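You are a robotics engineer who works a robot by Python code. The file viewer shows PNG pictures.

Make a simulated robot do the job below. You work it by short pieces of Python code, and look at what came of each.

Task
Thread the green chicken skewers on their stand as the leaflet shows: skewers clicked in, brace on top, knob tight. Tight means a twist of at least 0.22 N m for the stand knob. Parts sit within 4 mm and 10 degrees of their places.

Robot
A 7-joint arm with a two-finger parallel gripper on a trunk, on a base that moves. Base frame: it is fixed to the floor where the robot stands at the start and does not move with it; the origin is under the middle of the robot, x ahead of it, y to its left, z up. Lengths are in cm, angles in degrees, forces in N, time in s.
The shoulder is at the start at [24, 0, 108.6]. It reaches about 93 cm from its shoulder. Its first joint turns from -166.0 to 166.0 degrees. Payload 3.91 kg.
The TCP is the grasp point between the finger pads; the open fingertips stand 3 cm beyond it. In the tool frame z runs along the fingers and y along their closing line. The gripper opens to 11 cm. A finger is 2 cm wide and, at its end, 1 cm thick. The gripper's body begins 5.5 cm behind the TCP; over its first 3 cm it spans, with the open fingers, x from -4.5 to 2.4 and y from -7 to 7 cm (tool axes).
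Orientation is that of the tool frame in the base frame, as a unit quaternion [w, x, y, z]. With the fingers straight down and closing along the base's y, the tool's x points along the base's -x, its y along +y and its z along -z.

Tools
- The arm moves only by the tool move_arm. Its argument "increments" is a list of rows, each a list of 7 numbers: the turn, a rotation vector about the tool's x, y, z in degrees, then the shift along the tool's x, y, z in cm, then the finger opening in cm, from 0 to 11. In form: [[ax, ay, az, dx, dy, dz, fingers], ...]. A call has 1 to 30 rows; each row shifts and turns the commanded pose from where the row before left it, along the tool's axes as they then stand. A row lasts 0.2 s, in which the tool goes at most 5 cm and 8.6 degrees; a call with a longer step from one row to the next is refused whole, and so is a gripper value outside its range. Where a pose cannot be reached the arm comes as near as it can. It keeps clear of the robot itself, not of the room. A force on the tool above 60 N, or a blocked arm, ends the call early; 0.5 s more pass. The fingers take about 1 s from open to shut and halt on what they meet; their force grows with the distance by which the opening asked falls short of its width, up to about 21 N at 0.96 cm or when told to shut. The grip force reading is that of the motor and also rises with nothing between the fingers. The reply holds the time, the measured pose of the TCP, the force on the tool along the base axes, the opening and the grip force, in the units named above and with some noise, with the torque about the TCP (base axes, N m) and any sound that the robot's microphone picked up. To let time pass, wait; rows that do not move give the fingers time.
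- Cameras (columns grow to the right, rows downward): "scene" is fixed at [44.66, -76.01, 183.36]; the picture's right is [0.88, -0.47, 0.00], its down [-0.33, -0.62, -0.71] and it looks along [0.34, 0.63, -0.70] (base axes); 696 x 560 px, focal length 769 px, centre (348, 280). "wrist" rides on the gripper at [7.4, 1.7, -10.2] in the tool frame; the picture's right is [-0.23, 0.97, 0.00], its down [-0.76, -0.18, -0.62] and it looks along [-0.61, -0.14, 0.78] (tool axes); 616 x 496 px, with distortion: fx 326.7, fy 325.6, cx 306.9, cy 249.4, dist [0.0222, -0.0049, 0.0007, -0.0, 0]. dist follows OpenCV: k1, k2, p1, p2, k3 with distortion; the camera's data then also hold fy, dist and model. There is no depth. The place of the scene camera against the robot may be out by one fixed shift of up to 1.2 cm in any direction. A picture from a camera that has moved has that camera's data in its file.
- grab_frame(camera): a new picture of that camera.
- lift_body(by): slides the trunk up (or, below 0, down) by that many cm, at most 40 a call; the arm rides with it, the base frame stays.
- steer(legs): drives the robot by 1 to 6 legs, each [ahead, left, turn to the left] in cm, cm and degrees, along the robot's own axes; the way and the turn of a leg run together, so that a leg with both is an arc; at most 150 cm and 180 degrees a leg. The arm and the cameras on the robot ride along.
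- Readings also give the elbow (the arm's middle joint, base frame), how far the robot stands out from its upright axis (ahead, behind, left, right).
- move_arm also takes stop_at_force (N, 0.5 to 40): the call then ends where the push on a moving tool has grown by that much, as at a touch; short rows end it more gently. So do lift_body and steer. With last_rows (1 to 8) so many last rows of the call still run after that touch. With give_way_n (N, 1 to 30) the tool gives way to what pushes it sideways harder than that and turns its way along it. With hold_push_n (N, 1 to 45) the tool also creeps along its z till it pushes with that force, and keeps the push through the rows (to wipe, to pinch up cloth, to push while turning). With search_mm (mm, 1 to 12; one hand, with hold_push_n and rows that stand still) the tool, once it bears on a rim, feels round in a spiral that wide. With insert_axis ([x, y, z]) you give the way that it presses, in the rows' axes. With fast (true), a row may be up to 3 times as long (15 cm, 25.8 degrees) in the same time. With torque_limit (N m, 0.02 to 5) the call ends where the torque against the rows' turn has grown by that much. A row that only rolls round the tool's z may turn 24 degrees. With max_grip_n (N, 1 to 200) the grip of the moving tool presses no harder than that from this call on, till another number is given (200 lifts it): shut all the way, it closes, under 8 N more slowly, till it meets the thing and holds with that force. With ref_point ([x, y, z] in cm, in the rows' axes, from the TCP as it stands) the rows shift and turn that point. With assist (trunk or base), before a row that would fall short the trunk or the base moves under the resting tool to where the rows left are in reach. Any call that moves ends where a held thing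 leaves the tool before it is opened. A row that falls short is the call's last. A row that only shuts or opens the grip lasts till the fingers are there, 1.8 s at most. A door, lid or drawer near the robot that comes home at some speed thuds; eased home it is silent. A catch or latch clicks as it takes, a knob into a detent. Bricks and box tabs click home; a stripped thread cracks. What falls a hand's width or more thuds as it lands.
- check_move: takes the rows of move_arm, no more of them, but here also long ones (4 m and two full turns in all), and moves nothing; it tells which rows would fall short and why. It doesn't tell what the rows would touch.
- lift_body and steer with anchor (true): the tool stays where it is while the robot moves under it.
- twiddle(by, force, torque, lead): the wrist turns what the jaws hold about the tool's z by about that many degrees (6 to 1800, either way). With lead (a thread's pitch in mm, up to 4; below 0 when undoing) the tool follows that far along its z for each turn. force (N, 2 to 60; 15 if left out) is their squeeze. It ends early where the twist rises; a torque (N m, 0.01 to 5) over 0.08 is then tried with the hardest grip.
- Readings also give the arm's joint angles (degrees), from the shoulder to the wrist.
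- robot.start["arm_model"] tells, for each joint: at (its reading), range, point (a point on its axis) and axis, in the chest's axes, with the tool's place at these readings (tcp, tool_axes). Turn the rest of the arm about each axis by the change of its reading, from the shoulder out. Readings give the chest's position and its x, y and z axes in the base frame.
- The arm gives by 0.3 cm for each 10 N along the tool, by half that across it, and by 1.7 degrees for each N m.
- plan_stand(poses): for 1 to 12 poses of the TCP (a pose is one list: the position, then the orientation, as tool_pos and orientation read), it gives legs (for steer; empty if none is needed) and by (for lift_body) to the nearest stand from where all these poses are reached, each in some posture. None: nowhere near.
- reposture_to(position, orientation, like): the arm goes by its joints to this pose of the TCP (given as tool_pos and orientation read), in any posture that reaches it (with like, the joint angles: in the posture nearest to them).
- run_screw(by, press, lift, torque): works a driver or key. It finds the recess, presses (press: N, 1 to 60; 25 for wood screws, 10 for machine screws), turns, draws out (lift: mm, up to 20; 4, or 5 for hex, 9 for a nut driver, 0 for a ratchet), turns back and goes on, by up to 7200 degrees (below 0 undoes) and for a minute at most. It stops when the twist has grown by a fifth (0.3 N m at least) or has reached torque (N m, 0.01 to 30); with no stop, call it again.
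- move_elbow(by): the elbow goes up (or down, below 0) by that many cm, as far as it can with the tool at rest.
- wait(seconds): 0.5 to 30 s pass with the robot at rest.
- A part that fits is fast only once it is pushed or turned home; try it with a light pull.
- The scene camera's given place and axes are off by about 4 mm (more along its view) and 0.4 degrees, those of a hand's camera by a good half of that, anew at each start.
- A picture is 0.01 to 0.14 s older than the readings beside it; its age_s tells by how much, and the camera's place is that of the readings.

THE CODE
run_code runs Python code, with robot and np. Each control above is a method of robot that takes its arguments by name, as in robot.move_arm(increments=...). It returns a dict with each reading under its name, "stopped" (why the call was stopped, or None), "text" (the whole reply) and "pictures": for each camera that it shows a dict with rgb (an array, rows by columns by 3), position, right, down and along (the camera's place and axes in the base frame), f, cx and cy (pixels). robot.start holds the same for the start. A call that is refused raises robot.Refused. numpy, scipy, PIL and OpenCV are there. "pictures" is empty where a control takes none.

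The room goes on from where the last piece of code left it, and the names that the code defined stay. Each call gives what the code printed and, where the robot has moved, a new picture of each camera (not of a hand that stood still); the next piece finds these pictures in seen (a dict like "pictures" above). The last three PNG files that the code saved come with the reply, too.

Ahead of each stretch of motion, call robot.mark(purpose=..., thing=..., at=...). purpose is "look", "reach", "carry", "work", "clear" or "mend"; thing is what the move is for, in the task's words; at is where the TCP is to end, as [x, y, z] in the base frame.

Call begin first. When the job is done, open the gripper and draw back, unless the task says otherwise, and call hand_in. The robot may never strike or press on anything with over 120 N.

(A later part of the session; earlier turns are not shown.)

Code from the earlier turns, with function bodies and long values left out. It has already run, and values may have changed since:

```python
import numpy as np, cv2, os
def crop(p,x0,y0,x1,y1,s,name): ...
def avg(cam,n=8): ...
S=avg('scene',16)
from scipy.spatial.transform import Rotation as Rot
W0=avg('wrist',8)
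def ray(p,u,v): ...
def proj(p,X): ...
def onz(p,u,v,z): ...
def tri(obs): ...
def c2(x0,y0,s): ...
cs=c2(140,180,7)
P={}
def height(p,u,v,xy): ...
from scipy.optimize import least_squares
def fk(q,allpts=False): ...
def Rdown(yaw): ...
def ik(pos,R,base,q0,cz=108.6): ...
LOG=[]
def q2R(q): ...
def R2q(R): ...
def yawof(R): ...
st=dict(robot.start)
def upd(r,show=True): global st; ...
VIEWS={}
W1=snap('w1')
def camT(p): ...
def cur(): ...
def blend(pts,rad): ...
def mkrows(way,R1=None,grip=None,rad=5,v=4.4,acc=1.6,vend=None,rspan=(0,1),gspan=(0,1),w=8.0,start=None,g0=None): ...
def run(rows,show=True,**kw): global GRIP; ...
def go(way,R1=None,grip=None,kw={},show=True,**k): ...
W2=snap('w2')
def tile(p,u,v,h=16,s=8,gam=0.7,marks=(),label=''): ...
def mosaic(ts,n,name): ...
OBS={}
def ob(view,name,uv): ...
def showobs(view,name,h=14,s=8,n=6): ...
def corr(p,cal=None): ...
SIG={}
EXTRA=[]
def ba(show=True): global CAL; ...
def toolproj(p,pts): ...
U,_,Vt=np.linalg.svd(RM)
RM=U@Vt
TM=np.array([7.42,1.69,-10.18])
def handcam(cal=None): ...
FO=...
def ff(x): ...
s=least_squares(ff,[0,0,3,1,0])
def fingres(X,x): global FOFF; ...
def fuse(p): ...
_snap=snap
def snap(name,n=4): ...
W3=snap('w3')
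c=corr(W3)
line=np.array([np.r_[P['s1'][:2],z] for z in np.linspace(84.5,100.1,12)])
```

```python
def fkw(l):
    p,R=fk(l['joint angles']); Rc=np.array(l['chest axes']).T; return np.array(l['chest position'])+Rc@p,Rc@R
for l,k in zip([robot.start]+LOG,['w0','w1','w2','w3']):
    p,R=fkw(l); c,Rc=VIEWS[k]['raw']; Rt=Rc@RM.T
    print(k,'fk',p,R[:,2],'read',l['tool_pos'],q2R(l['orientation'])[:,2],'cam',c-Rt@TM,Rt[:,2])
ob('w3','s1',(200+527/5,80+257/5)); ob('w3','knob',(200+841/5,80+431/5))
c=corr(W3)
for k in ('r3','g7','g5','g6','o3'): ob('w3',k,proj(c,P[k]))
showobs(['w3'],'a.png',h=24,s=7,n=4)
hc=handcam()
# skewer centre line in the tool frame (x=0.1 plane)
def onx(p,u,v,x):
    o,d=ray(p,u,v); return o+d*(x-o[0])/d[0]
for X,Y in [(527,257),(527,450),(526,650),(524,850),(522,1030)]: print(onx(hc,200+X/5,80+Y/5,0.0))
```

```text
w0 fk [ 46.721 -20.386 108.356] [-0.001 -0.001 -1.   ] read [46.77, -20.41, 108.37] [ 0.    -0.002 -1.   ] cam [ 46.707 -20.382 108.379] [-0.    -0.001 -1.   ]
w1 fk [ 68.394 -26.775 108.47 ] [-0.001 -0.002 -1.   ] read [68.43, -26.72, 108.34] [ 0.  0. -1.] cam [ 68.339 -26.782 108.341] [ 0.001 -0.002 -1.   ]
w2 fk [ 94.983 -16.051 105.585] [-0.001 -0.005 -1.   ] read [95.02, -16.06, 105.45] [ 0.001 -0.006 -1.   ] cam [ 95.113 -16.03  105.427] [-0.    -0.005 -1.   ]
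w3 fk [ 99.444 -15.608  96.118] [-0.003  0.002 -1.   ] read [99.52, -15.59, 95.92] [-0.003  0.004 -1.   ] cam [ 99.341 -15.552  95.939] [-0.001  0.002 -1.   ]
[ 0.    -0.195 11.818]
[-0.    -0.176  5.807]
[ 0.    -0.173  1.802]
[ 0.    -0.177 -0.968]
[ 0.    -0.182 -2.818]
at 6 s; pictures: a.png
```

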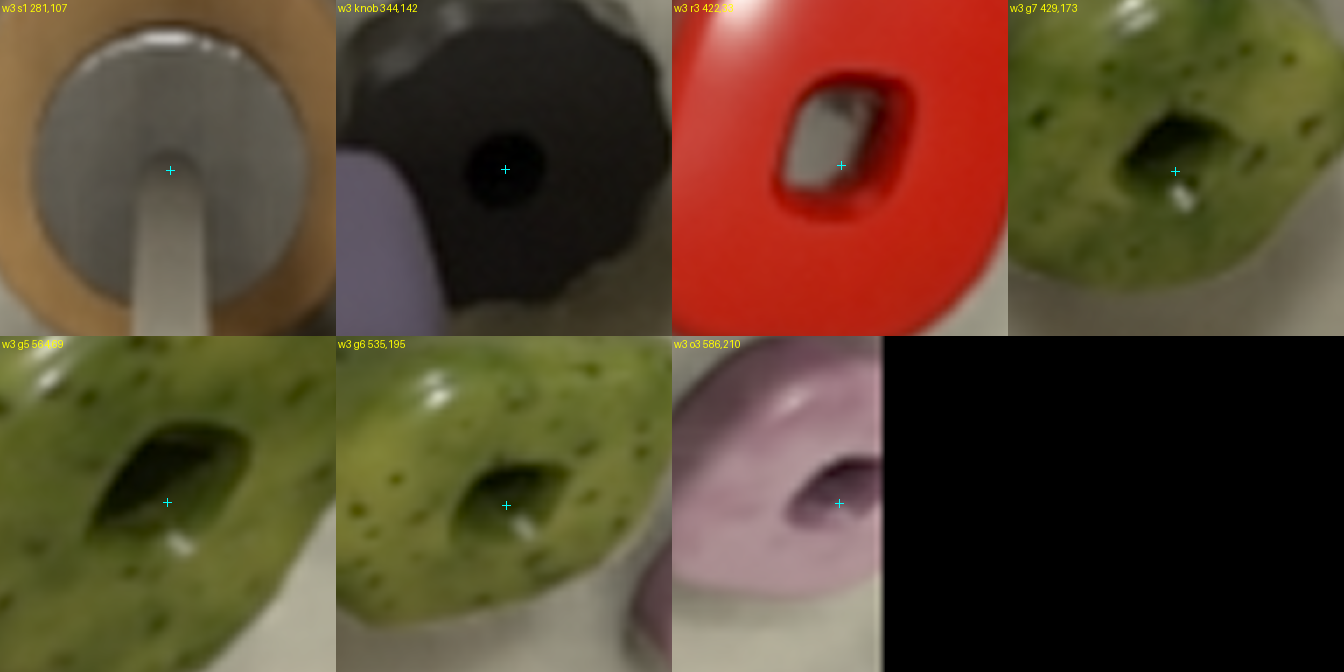

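```python
for k,d in {'r3':(.4,-2.8),'g7':(.6,-1.8),'g5':(.4,-2.0),'g6':(.6,-.6),'o3':(1.5,-1.3)}.items(): OBS[('w3',k)]+=d
r=run([[0,0,0,0,-0.18,0,1.3],[0,0,0,0,0,0,0]])
W4=snap('w4')
tile(W4,310,190,h=110,s=5,gam=.7).save('a.png')
```

```text
t 6.9 pos [99.47, -15.87, 96.09] yaw 15.06 zax [-0.004  0.003 -1.   ] F [0.6, 0.1, 0.6] T [-0.04, 0.04, 0.04] w 0.54 21.2 
   q [-29.0, 97.0, 86.0, 85.9, 83.2, 94.8, 115.8] elb [73.58, 8.93, 113.28] chest z 108.74 stop None
   >> joints allow a turn about the tool's z of: [50.0, -290.0]
  cam-derived tool minus reading [ 0.12  0.11 -0.08]
at 7 s; pictures: scene, wrist, a.png
```

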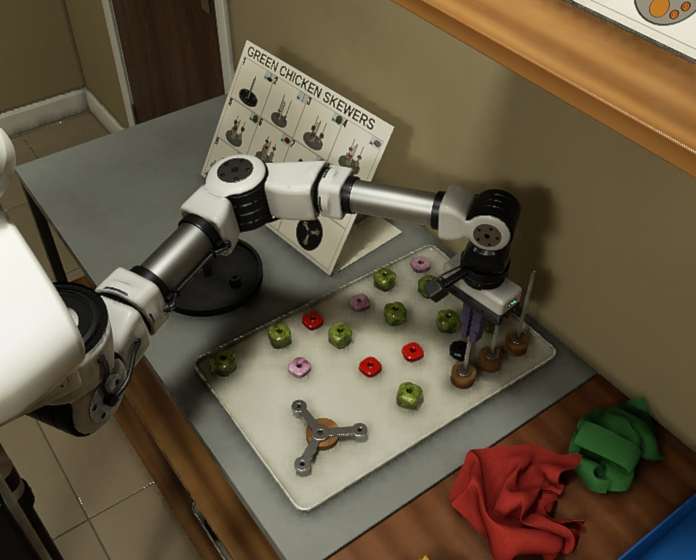

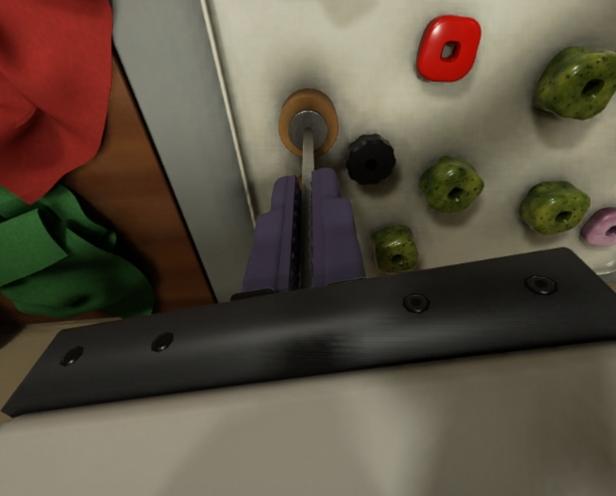

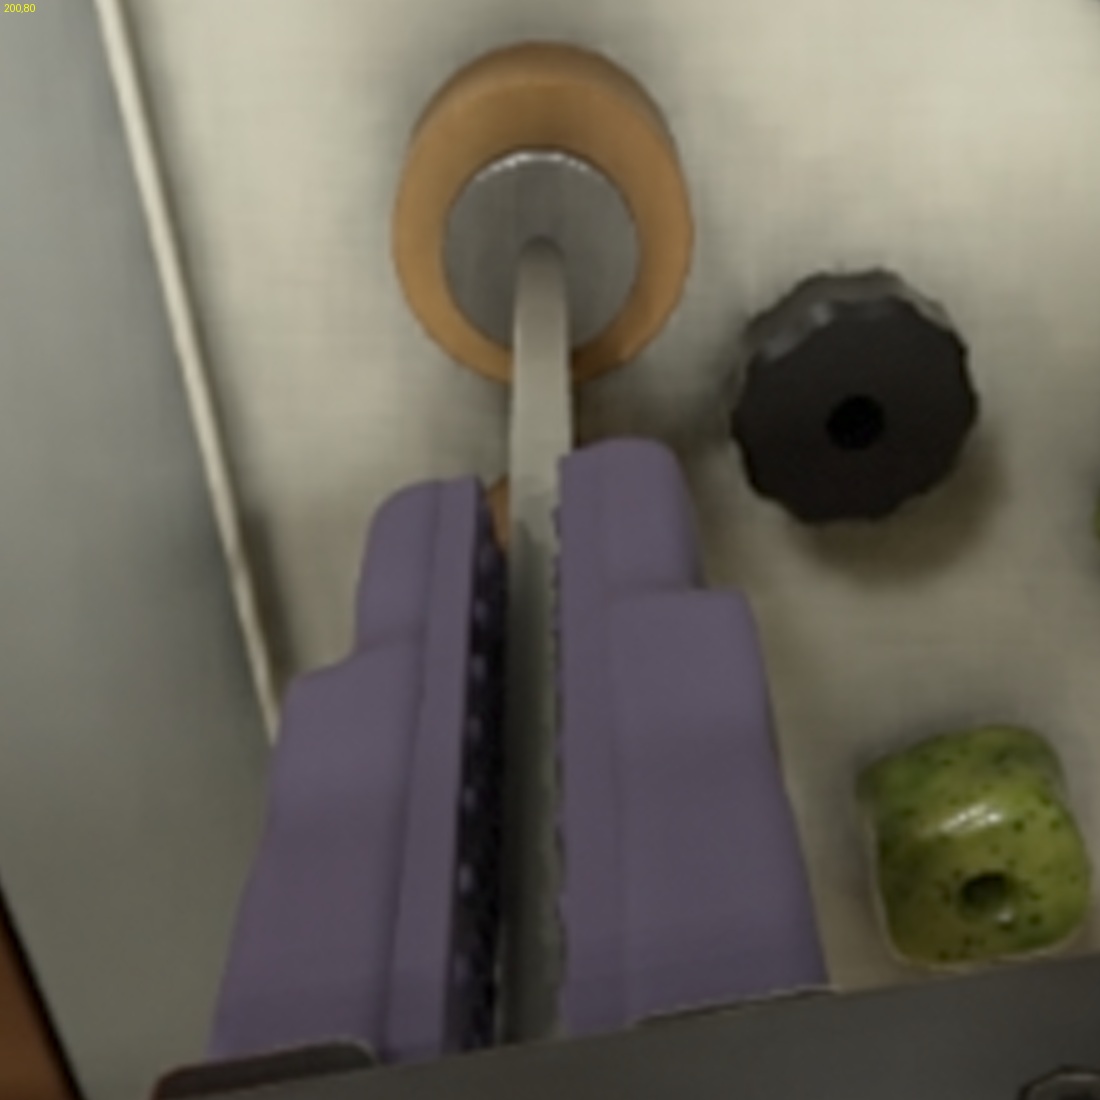

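```python
Sc=corr(S); ZT=81.8
A=onz(Sc,331,275.5,ZT); B=onz(Sc,201,174.5,ZT); e=(B-A)/np.linalg.norm(B-A)
o,d=ray(Sc,394.5,127); A2=o+d*((A-o)@e)/(d@e)
o,d=ray(Sc,247,40); B2=o+d*((B-o)@e)/(d@e)
LEAF=(A,B,B2,A2); print(A,B,A2,B2,onz(Sc,402,231,ZT))
def est(r):
    t=np.array(r['tool_pos'],float); R=q2R(r['orientation']); pf,Rf=fkw(r); pf=pf-[0,0,.14]
    ps=[t]; Rs=[R,Rf]
    p=r.get('pictures',{}).get('wrist')
    if p is not None:
        c,Rc=camT(p); Rt=Rot.from_matrix(Rc@RM.T).as_matrix(); ps.append(c-Rt@TM); Rs.append(Rt)
    return ps,pf,Rot.from_matrix(np.array(Rs)).mean().as_matrix()
FKB=[]
def cur():
    if 'est' not in st:
        ps,pf,R=est(st); m=np.mean(ps,0); st['fkd']=pf-m
        st['est']=((m*len(ps)+pf)/(len(ps)+1) if np.linalg.norm(pf-m)<.2 else m,R)
    return st['est']
def snap(name,n=3):
    p=avg('wrist',n); p['raw']=camT(p); t,R=cur(); p['tool']=(t,R); p['grip']=st['grip_width']
    p['position']=t+R@TM; p['right'],p['down'],p['along']=(R@RM).T; VIEWS[name]=p
    print('  est',t,'z',R[:,2],'fk-read',st['fkd']); return p
W4=snap('w4')
t,R=cur()
rows=mkrows([t+[0,0,4.6],[78.5,26,103.5]],Rdown(45),0,rad=1.6,rspan=(.15,.95)); print(np.round(rows,2))
print(robot.check_move(increments=rows)['text'])
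```

```text
[91.793 16.556 81.8  ] [81.353 57.78  81.8  ] [106.386  20.251 107.985] [ 96.112  61.518 107.945] [110.273  21.306  81.8  ]
  est [ 99.5   -15.83   96.014] z [-0.005  0.004 -1.   ] fk-read [ 0.059  0.081 -0.152]
[[ 0.    0.    0.    0.    0.01 -1.1   0.  ]
 [ 0.    0.    0.    0.03  0.13 -2.67  0.  ]
 [ 0.   -0.   -0.2   0.76  3.67 -1.05  0.  ]
 [ 0.03 -0.01 -3.23  0.87  4.29 -0.25  0.  ]
 [ 0.03 -0.01 -3.23  0.62  4.34 -0.25  0.  ]
 [ 0.03 -0.01 -3.23  0.38  4.36 -0.25  0.  ]
 [ 0.03 -0.01 -3.23  0.13  4.38 -0.26  0.  ]
 [ 0.03 -0.01 -3.23 -0.11  4.38 -0.26  0.  ]
 [ 0.03 -0.01 -3.23 -0.36  4.37 -0.26  0.  ]
 [ 0.03 -0.01 -3.23 -0.61  4.34 -0.26  0.  ]
 [ 0.03 -0.01 -3.23 -0.85  4.3  -0.27  0.  ]
 [ 0.03 -0.01 -3.04 -1.03  3.99 -0.25  0.  ]
 [ 0.01 -0.   -0.91 -0.8   2.56 -0.16  0.  ]
 [ 0.    0.    0.   -0.34  1.04 -0.07  0.  ]]
every row is in reach
at 7 s; pictures: scene, wrist
```

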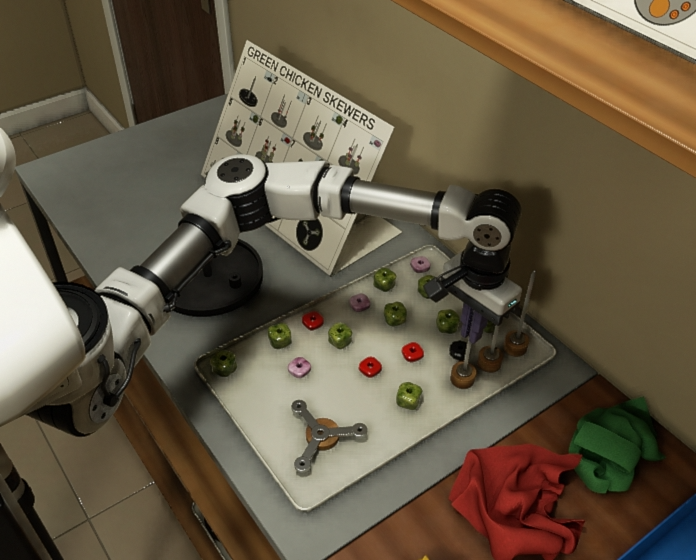

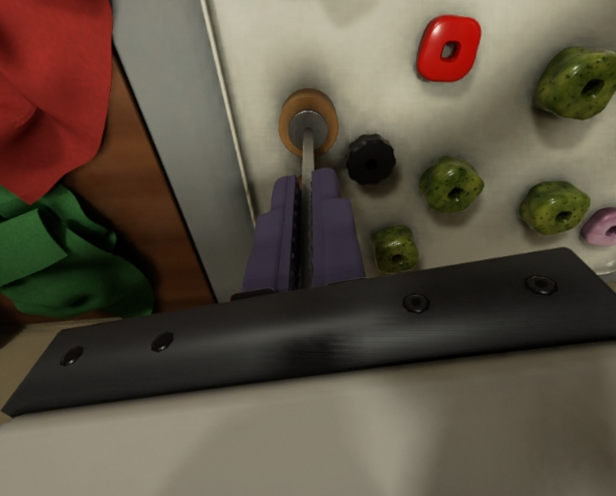

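```python
robot.mark(purpose='carry',thing='skewer',at=[74.1,33.2,95.6])
t,R=cur()
r=go([t+[0,0,5.5],[80,22,102.5]],Rdown(60),0,rad=2.0,rspan=(.17,.97),acc=1.3)
W5=snap('w5')
g=dict(W5); g['rgb']=(255*(W5['rgbf']/255)**0.55).astype(np.uint8)
crop(g,200,0,616,280,3.3,'a.png')
```

```text
t 10.1 pos [80.02, 21.92, 102.38] yaw 60.00 zax [ 0.006  0.001 -1.   ] F [-0.1, 0.5, -0.7] T [0.0, 0.05, 0.03] w 0.54 21.2 
   q [-85.2, 102.3, 78.8, 102.2, 75.7, 97.7, 108.9] elb [44.65, 25.24, 116.87] chest z 108.75 stop None
   >> joints allow a turn about the tool's z of: [60.0, -110.0]
  est [ 80.002  21.945 102.378] z [ 0.007  0.002 -1.   ] fk-read [-0.035  0.05  -0.005]
at 10 s; pictures: scene, wrist, a.png
```

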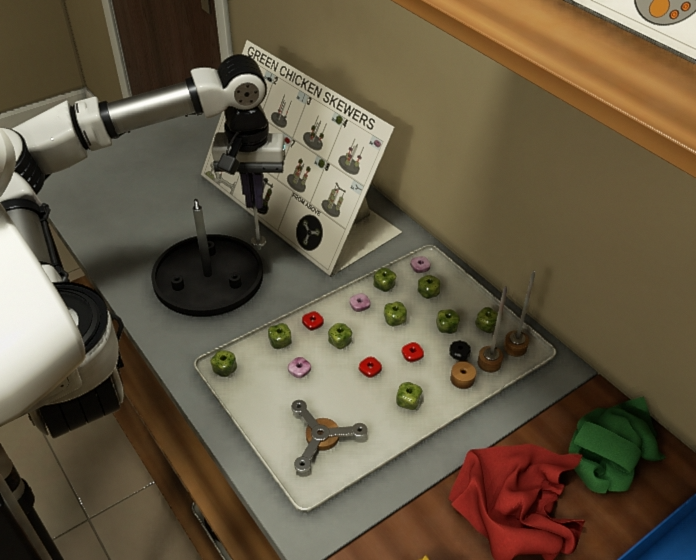

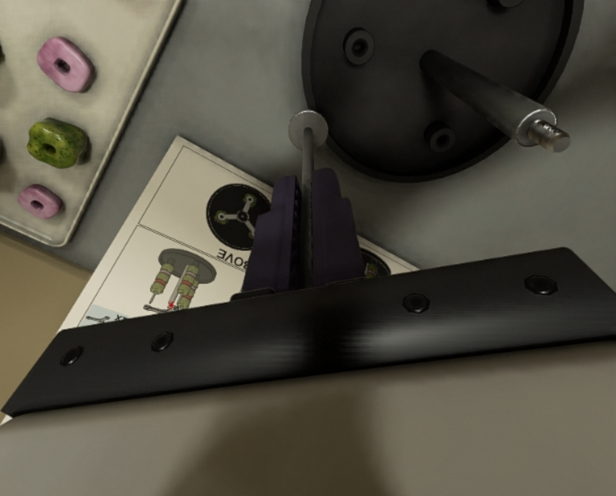

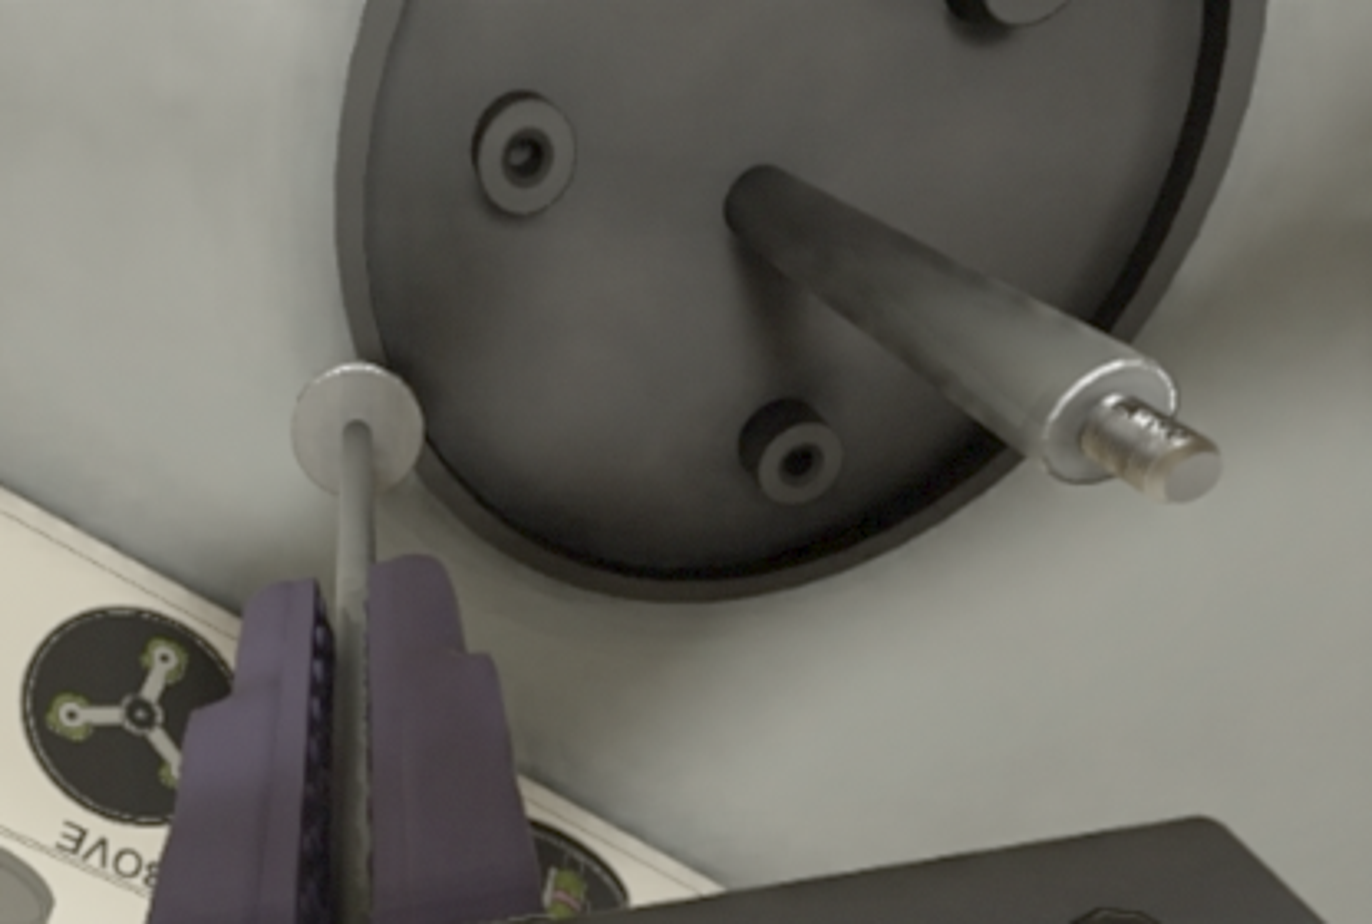

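```python
S5=avg('scene',10); VIEWS['S5']=S5
c5=c2(200,0,3.3)
ob('w5','h2',c5(527,156)); ob('w5','h3',c5(799,462)); ob('w5','ptop',c5(1192,476)); ob('w5','psh',c5(1111,422))
ob('w5','o2',(63.5,66)); ob('w5','g4',(48,148)); ob('w5','o3',(37,204))
ob('S','psh',cs(402,196)); P['psh']=P['ptop']-[0,0,1.8]
mosaic([tile(VIEWS[v],*uv,h=20,s=8,gam=.5,marks=[uv],label=v+' '+k) for (v,k),uv in OBS.items() if v=='w5']+[tile(W5,308,130,h=20,s=8,gam=.7)],4,'a.png')
mosaic([tile(S5,259,243,h=20,s=16,gam=.7),tile(S,197,207,h=20,s=16,gam=.7),tile(S5,463,373,h=20,s=16,gam=.7),tile(S5,459,350,h=20,s=16,gam=.5)],2,'b.png')
tile(W5,200,255,h=80,s=7,gam=.8).rotate(180).save('c.png')
```

```text
at 10 s; pictures: a.png, b.png, c.png
```

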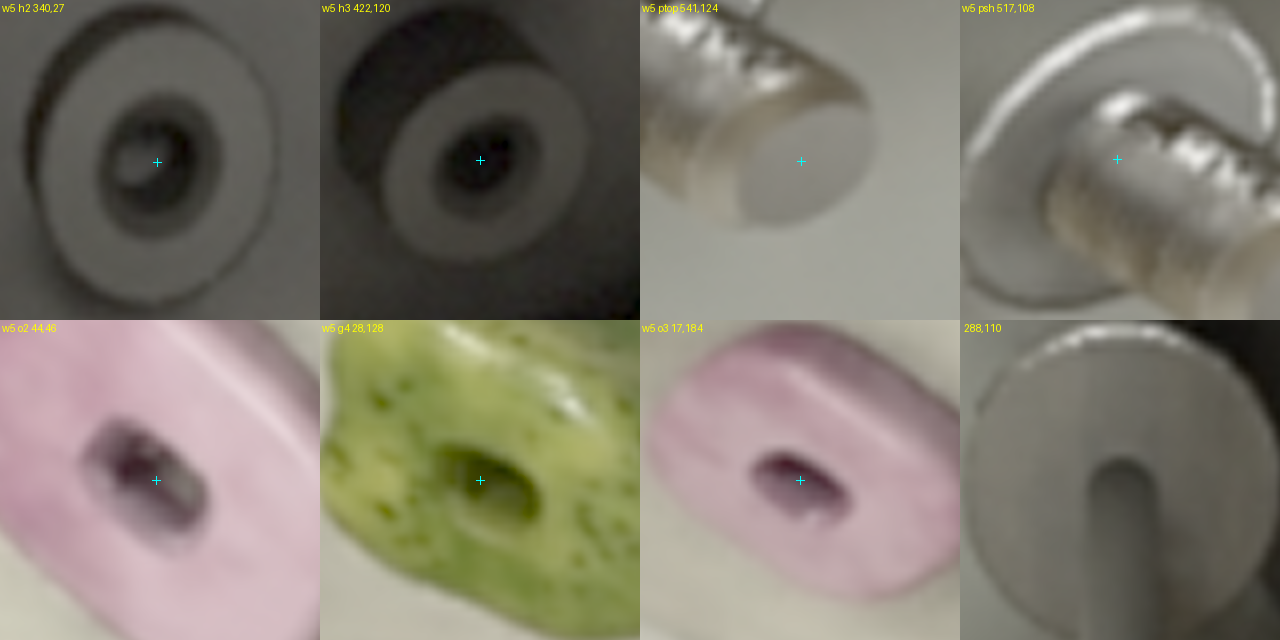

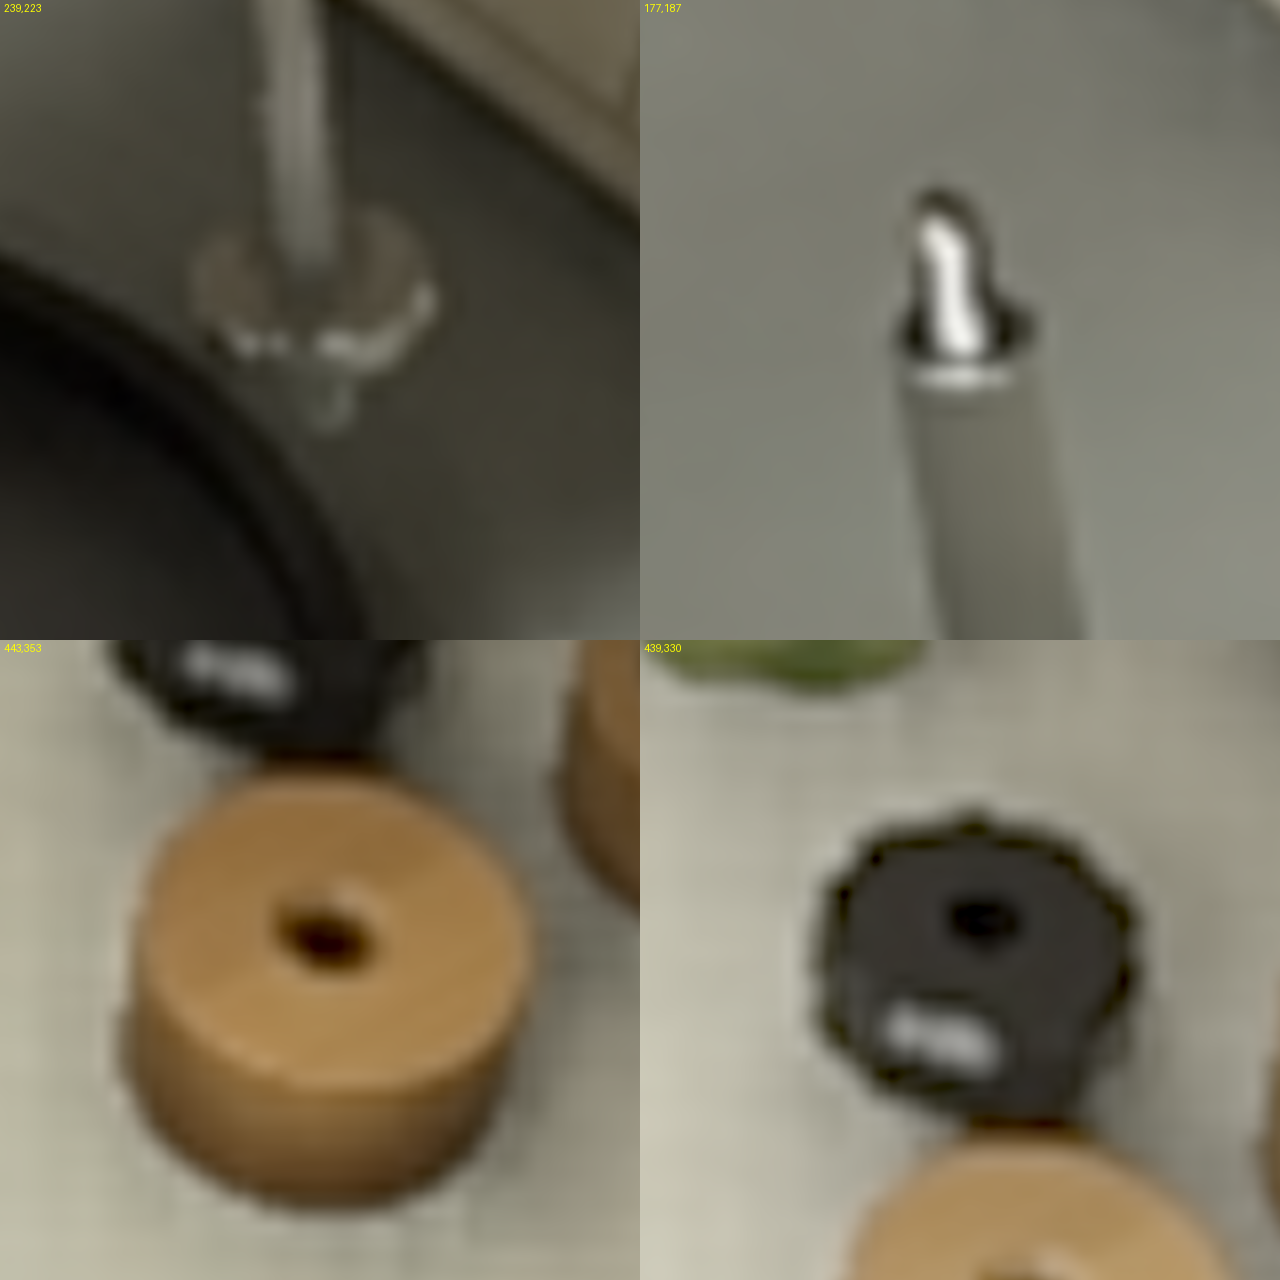

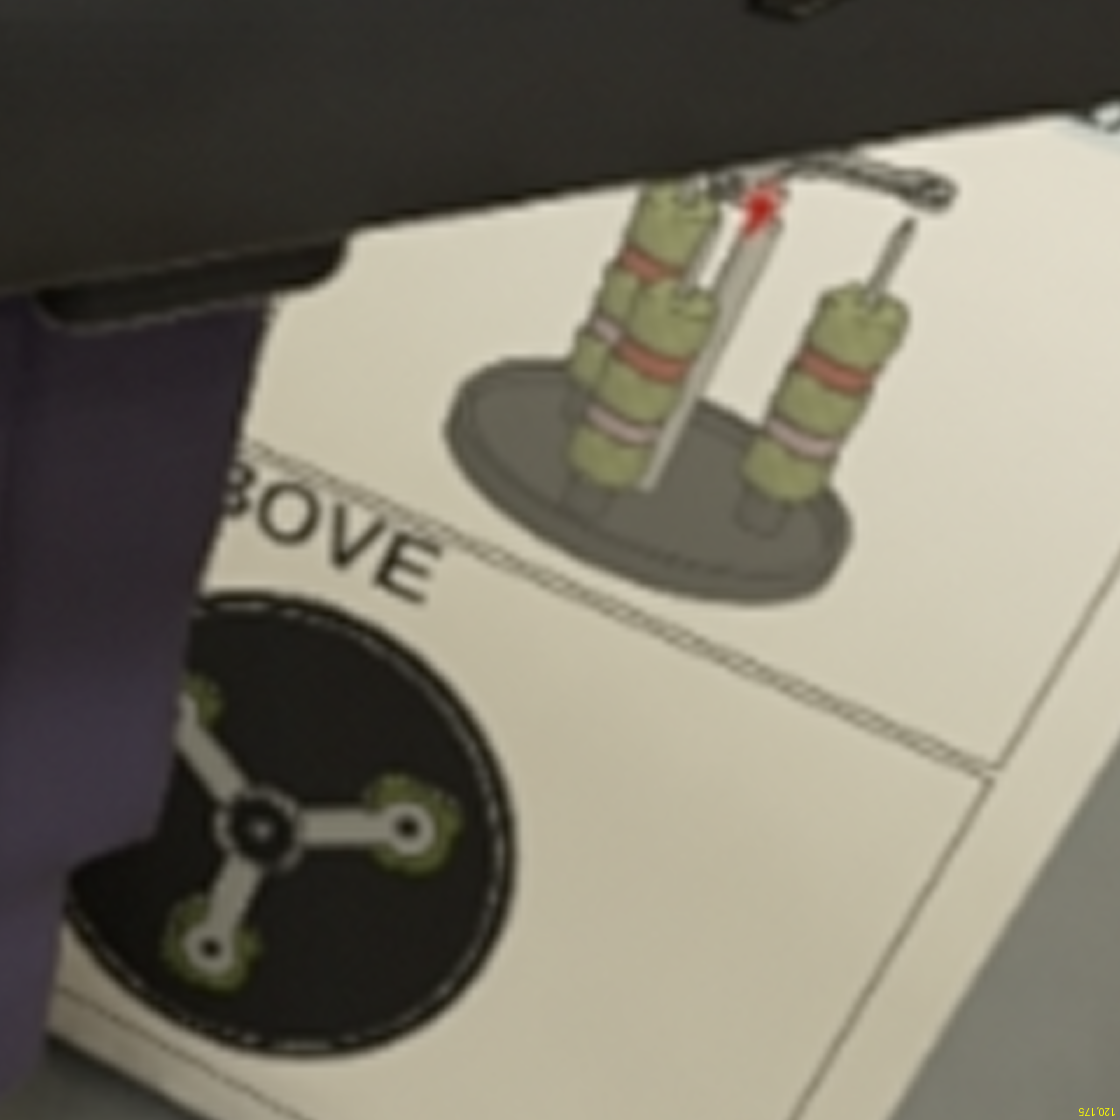

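```python
for k,d in {'h2':(.4,.4),'h3':(.7,.5),'ptop':(.7,.5),'psh':(0.3,-.2),'o2':(-1.2,.3),'g4':(.6,1.3),'o3':(0,1.2)}.items(): OBS[('w5',k)]+=d
ob('S','ptop',(177+(942-640)/16,187+212/16)); ob('S','psh',(177+(965-640)/16,187+333/16))
ob('S5','col5',(258.5,240.5)); ob('w5','col5',(288+(1123-960)/8,110+(488-320)/8)); P['col5']=np.array([80,22,91.])
ob('w4','s1',(200+541/5,80+254/5)); ob('w4','knob',(200+856/5,80+422/5)); ob('w4','g8',(200+989/5,80+898/5)); ob('S','knob',(439+(982-640)/16,330+(922-640)/16))
SIG[('S','ptop')]=.6; SIG[('S','psh')]=.6; SIG[('S5','col5')]=.5
def intool(v,X): t,R=VIEWS[v]['tool']; return R.T@(X-t)
EXTRA.append(lambda X,x:(intool('w5',X['col5'])-intool('w4',X['s1']))/0.1)
EXTRA.append(lambda X,x:(X['ptop']-X['psh'])[:2]/0.02)
ba(); print(FOFF); print('collar in tool',intool('w5',P['col5']),intool('w4',P['s1']))
print('stub tip',height(corr(S5),259.5,249.3,P['col5']))
for k in ('h1','h2','h3'): print(k,np.linalg.norm((P[k]-P['ptop'])[:2]),np.degrees(np.arctan2(*(P[k]-P['ptop'])[1::-1])))
```

```text
res w2 s1 [-0.535 -1.284]
CAL [ 0.13   0.538  0.597 -0.135  0.223 -0.447 -0.033  0.317  0.136  0.177
 -0.111 -0.093] 
sd  [0.334 0.342 0.178 0.143 0.133 0.092 0.043 0.112 0.112 0.117 0.091 0.062] cost 23.361774775514903 212
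b0 [ 73.601 -15.085  83.826] [0.11 0.09 0.18]
b1 [72.839 -9.084 83.819] [0.1  0.09 0.18]
b2 [ 79.168 -17.431  83.827] [0.12 0.09 0.18]
b3 [ 68.771 -18.721  83.828] [0.1  0.07 0.18]
col5 [80.015 21.909 91.018] [0.08 0.1  0.18]
g1 [65.717  4.643 84.815] [0.14 0.17 0.2 ]
g2 [76.303  5.705 84.829] [0.16 0.22 0.21]
g3 [85.425  1.075 84.829] [0.17 0.21 0.21]
g4 [99.131  9.323 84.846] [0.13 0.11 0.16]
g5 [96.408  1.032 84.825] [0.11 0.15 0.2 ]
g6 [105.342   3.989  84.824] [0.16 0.18 0.21]
g7 [103.659  -4.731  84.833] [0.15 0.13 0.2 ]
g8 [109.923  -7.682  84.852] [0.19 0.14 0.2 ]
g9 [ 89.32  -15.342  84.806] [0.12 0.09 0.18]
h1 [65.192 25.993 84.554] [0.08 0.15 0.19]
h2 [74.658 21.669 84.558] [0.07 0.1  0.19]
h3 [73.648 31.996 84.556] [0.07 0.13 0.19]
knob [101.839 -11.173  84.035] [0.14 0.08 0.25]
o1 [76.6   -1.393 83.252] [0.11 0.1  0.14]
o2 [92.657  6.974 83.252] [0.1  0.09 0.14]
o3 [107.602  10.445  83.252] [0.12 0.11 0.14]
psh [71.179 26.556 98.461] [0.06 0.11 0.16]
ptop [ 71.187  26.56  100.242] [0.06 0.11 0.15]
r1 [83.17   6.953 83.311] [0.12 0.17 0.22]
r2 [87.011 -6.817 83.312] [0.12 0.15 0.22]
r3 [94.926 -7.382 83.313] [0.1  0.09 0.21]
s1 [ 99.381 -15.771  84.641] [0.11 0.05 0.17]
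s2 [105.422 -15.046  84.639] [0.14 0.1  0.17]
s3 [111.396 -14.262  84.641] [0.15 0.1  0.17]
t1 [ 99.469 -15.72  100.268] [0.13 0.06 0.17]
t2 [105.447 -14.929 100.274] [0.15 0.1  0.17]
t3 [111.373 -14.285 100.269] [0.16 0.1  0.17]
[ 0.08  -0.003  3.046]
collar in tool [ 0.081  0.026 11.359] [ 0.058  0.035 11.374]
stub tip [80.016 21.908 88.926]
h1 6.021250848172383 -174.59407728510953
h2 5.997672359610046 -54.638250138030045
h3 5.966802671637472 65.63598124912832
at 10 s; pictures: none, as the robot has not moved
```

```python
CEN=np.array([71.18,26.56]); ZS=84.55
HS={k:np.r_[CEN+6*np.array([np.cos(np.radians(a)),np.sin(np.radians(a))]),ZS] for k,a in dict(h3=65.5,h2=-54.5,h1=185.5).items()}
stub=np.array([0.08,0.03,13.4]); RS=Rdown(60)
tgt=HS['h3']+[0,0,.8]-RS@stub
r=go([[75.3,30.2,100.3],tgt],RS,0,rad=2,v=3.5)
W6=snap('w6'); S6=avg('scene',6)
def circ(c,r,n=24): a=np.linspace(0,2*np.pi,n,endpoint=False); return np.array(c)+r*np.c_[np.cos(a),np.sin(a),0*a]
t,R=cur(); print('stub',t+R@stub,HS['h3'])
col=t+R@[0.07,0.03,11.37]
c=corr(W6); c6=corr(S6)
mosaic([tile(W6,308,122,h=32,s=10,gam=.5,marks=[proj(c,circ(HS['h3'],.85)),proj(c,circ(col,1.15))]),tile(S6,*proj(c6,HS['h3']),h=32,s=10,gam=.5,marks=[proj(c6,HS['h3']),proj(c6,col)])],2,'a.png')
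```

```text
t 11.8 pos [73.84, 32.1, 98.85] yaw 60.10 zax [-0.001 -0.003 -1.   ] F [-0.1, -0.5, -1.2] T [-0.03, -0.03, -0.03] w 0.54 21.5 
   q [-94.4, 98.3, 81.7, 96.7, 80.6, 97.3, 124.8] elb [38.56, 25.54, 114.4] chest z 108.76 stop None
   >> joints allow a turn about the tool's z of: [40.0, -200.0]
  est [73.821 32.045 98.864] z [-0.001 -0.003 -1.   ] fk-read [-0.038 -0.109  0.028]
stub [73.737 31.957 85.464] [73.668 32.02  84.55 ]
at 12 s; pictures: scene, wrist, a.png
```

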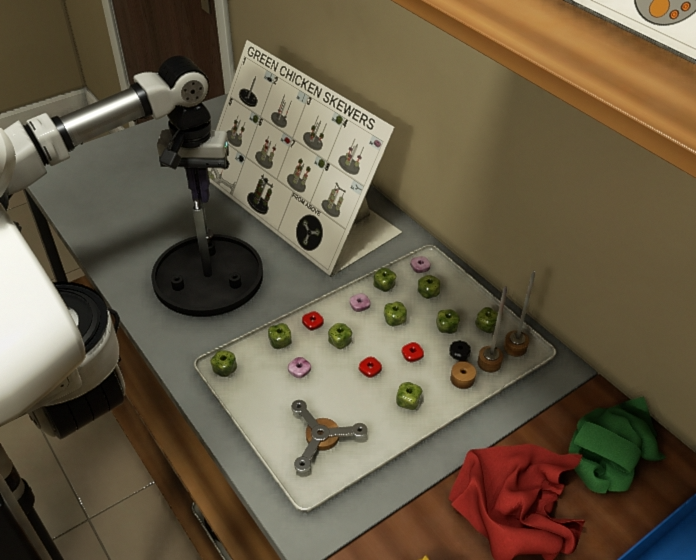

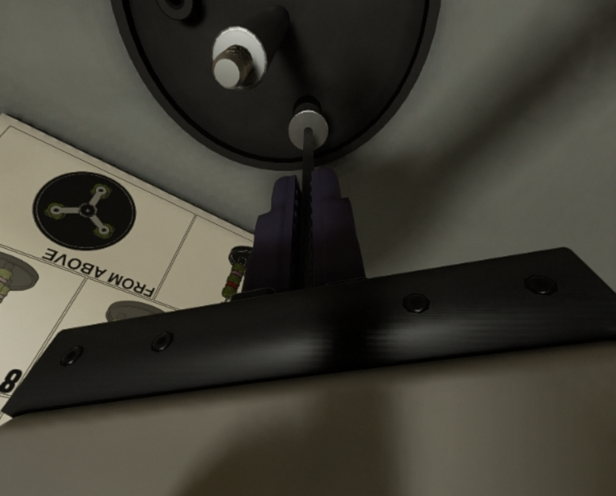

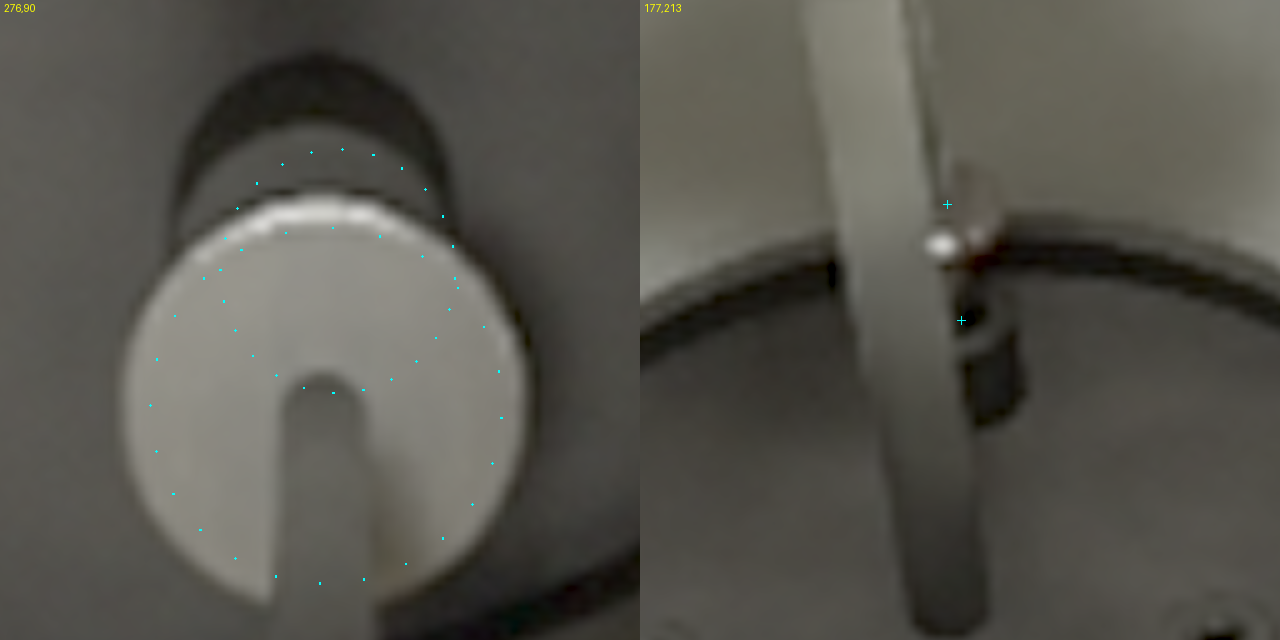

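```python
hc=handcam()
sock=onz(hc,276+31.6,90+26.5,14.31); colt=onz(hc,276+32.5,90+40.6,11.37); print(sock,colt)
t,R=cur(); print('socket world from this view',t+R@sock)
ob('w6','h3',(276+31.6,90+26.5)); SIG[('w6','h3')]=1.0
for k in ('ptop','h2'): ob('w6',k,proj(c,P[k]))
mosaic([tile(W6,*OBS[('w6',k)],h=32,s=10,gam=.6,marks=[OBS[('w6',k)]]) for k in ('ptop','h2')],2,'a.png')
```

```text
[ 0.156 -0.02  14.31 ] [ 0.109  0.03  11.37 ]
socket world from this view [73.74  31.864 84.555]
at 12 s; pictures: a.png
```

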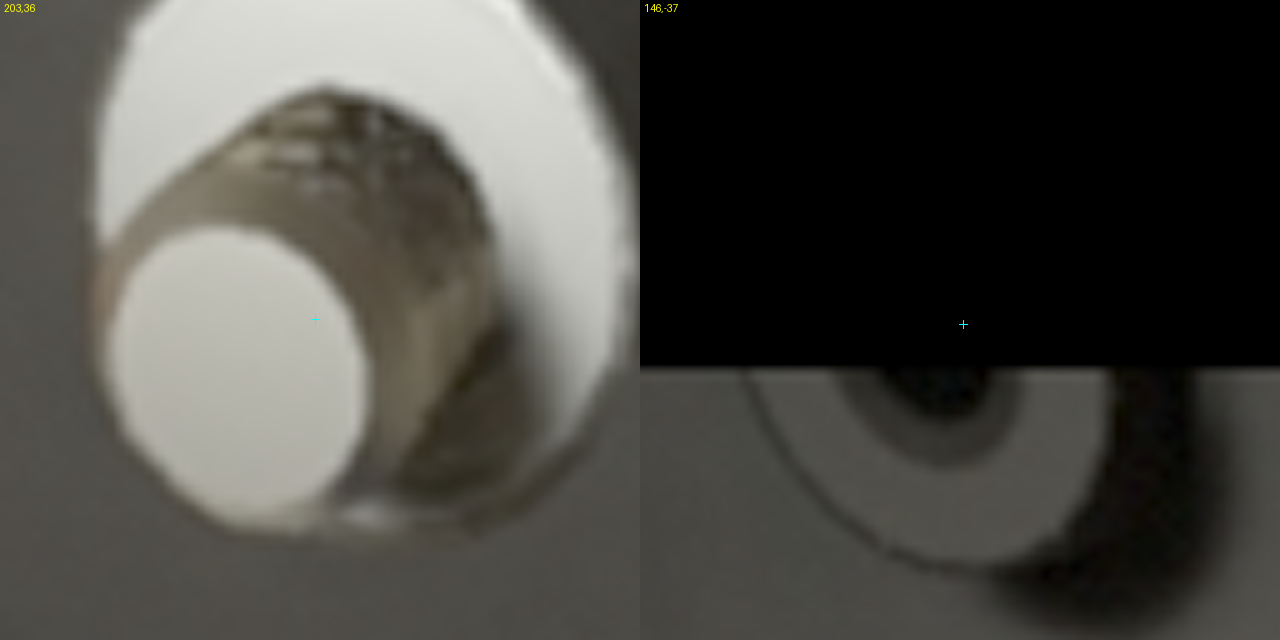

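```python
del OBS[('w6','h2')]; ob('w6','ptop',(203+23.9,36+37.3))
robot.mark(purpose='work',thing='skewer',at=[73.8,32.0,96.2])
rows=[[0,0,0,.04,-.05,.45,0]]+[[0,0,0,0,0,.45,0]]*3+[[0,0,0,0,0,.25,0]]*6
r=run(rows,stop_at_force=14)
```

```text
t 14.4 pos [73.84, 32.01, 96.51] yaw 60.10 zax [ 0.  0. -1.] F [-0.2, 1.2, 1.0] T [0.01, -0.08, -0.01] w 0.54 20.5 
   q [-94.7, 96.6, 83.7, 97.7, 82.6, 95.4, 124.5] elb [38.31, 25.73, 113.08] chest z 108.74 stop stopped in row 10: the force on the tool changed by as much as was asked; the commanded pose now lies on the row's line, as far along as the tool got
   >> joints allow a turn about the tool's z of: [40.0, -260.0]
   >> heard: snap
   >> stopped in row 10: the force on the tool changed by as much as was asked; the commanded pose now lies on the row's line, as far along as the tool got
at 14 s; pictures: scene, wrist
```

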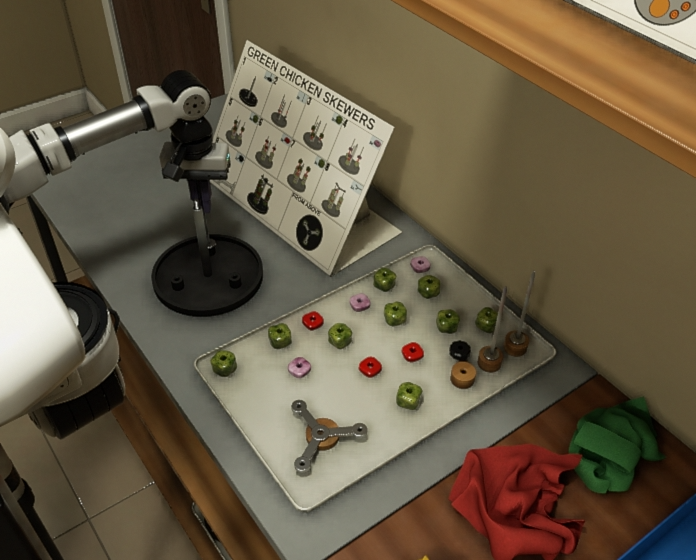

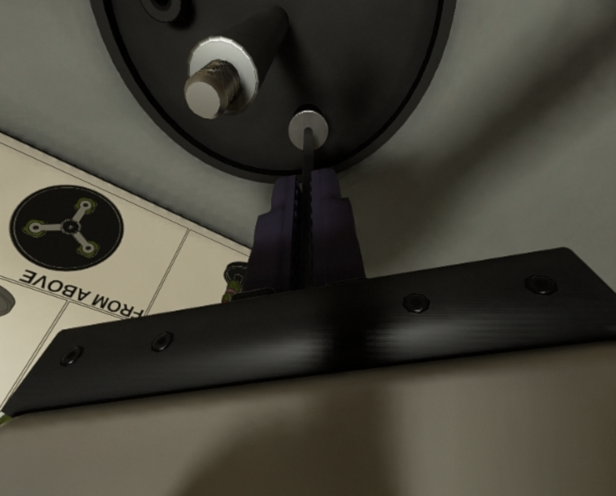

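```python
W7=snap('w7')
r=run([[0,0,0,0,0,-.08,0]]*4,stop_at_force=4)
W8=snap('w8')
mosaic([tile(W7,308,122,h=32,s=10,gam=.5),tile(W8,308,122,h=32,s=10,gam=.5)],2,'a.png')
```

```text
est [73.811 32.042 96.456] z [-0.001  0.    -1.   ] fk-read [-0.059  0.065 -0.108]
t 15.8 pos [73.82, 32.01, 96.51] yaw 60.00 zax [-0.002 -0.001 -1.   ] F [1.0, 3.1, -0.4] T [0.14, -0.08, 0.02] w 0.54 20.8 
   q [-94.7, 96.6, 83.7, 97.8, 82.6, 95.4, 124.4] elb [38.57, 25.57, 113.11] chest z 108.76 stop stopped in row 4: the force on the tool changed by as much as was asked; the commanded pose now lies on the row's line, as far along as the tool got
   >> joints allow a turn about the tool's z of: [40.0, -250.0]
   >> stopped in row 4: the force on the tool changed by as much as was asked; the commanded pose now lies on the row's line, as far along as the tool got
  est [73.807 32.025 96.458] z [-0.002 -0.    -1.   ] fk-read [-0.027  0.03  -0.104]
at 16 s; pictures: scene, wrist, a.png
```

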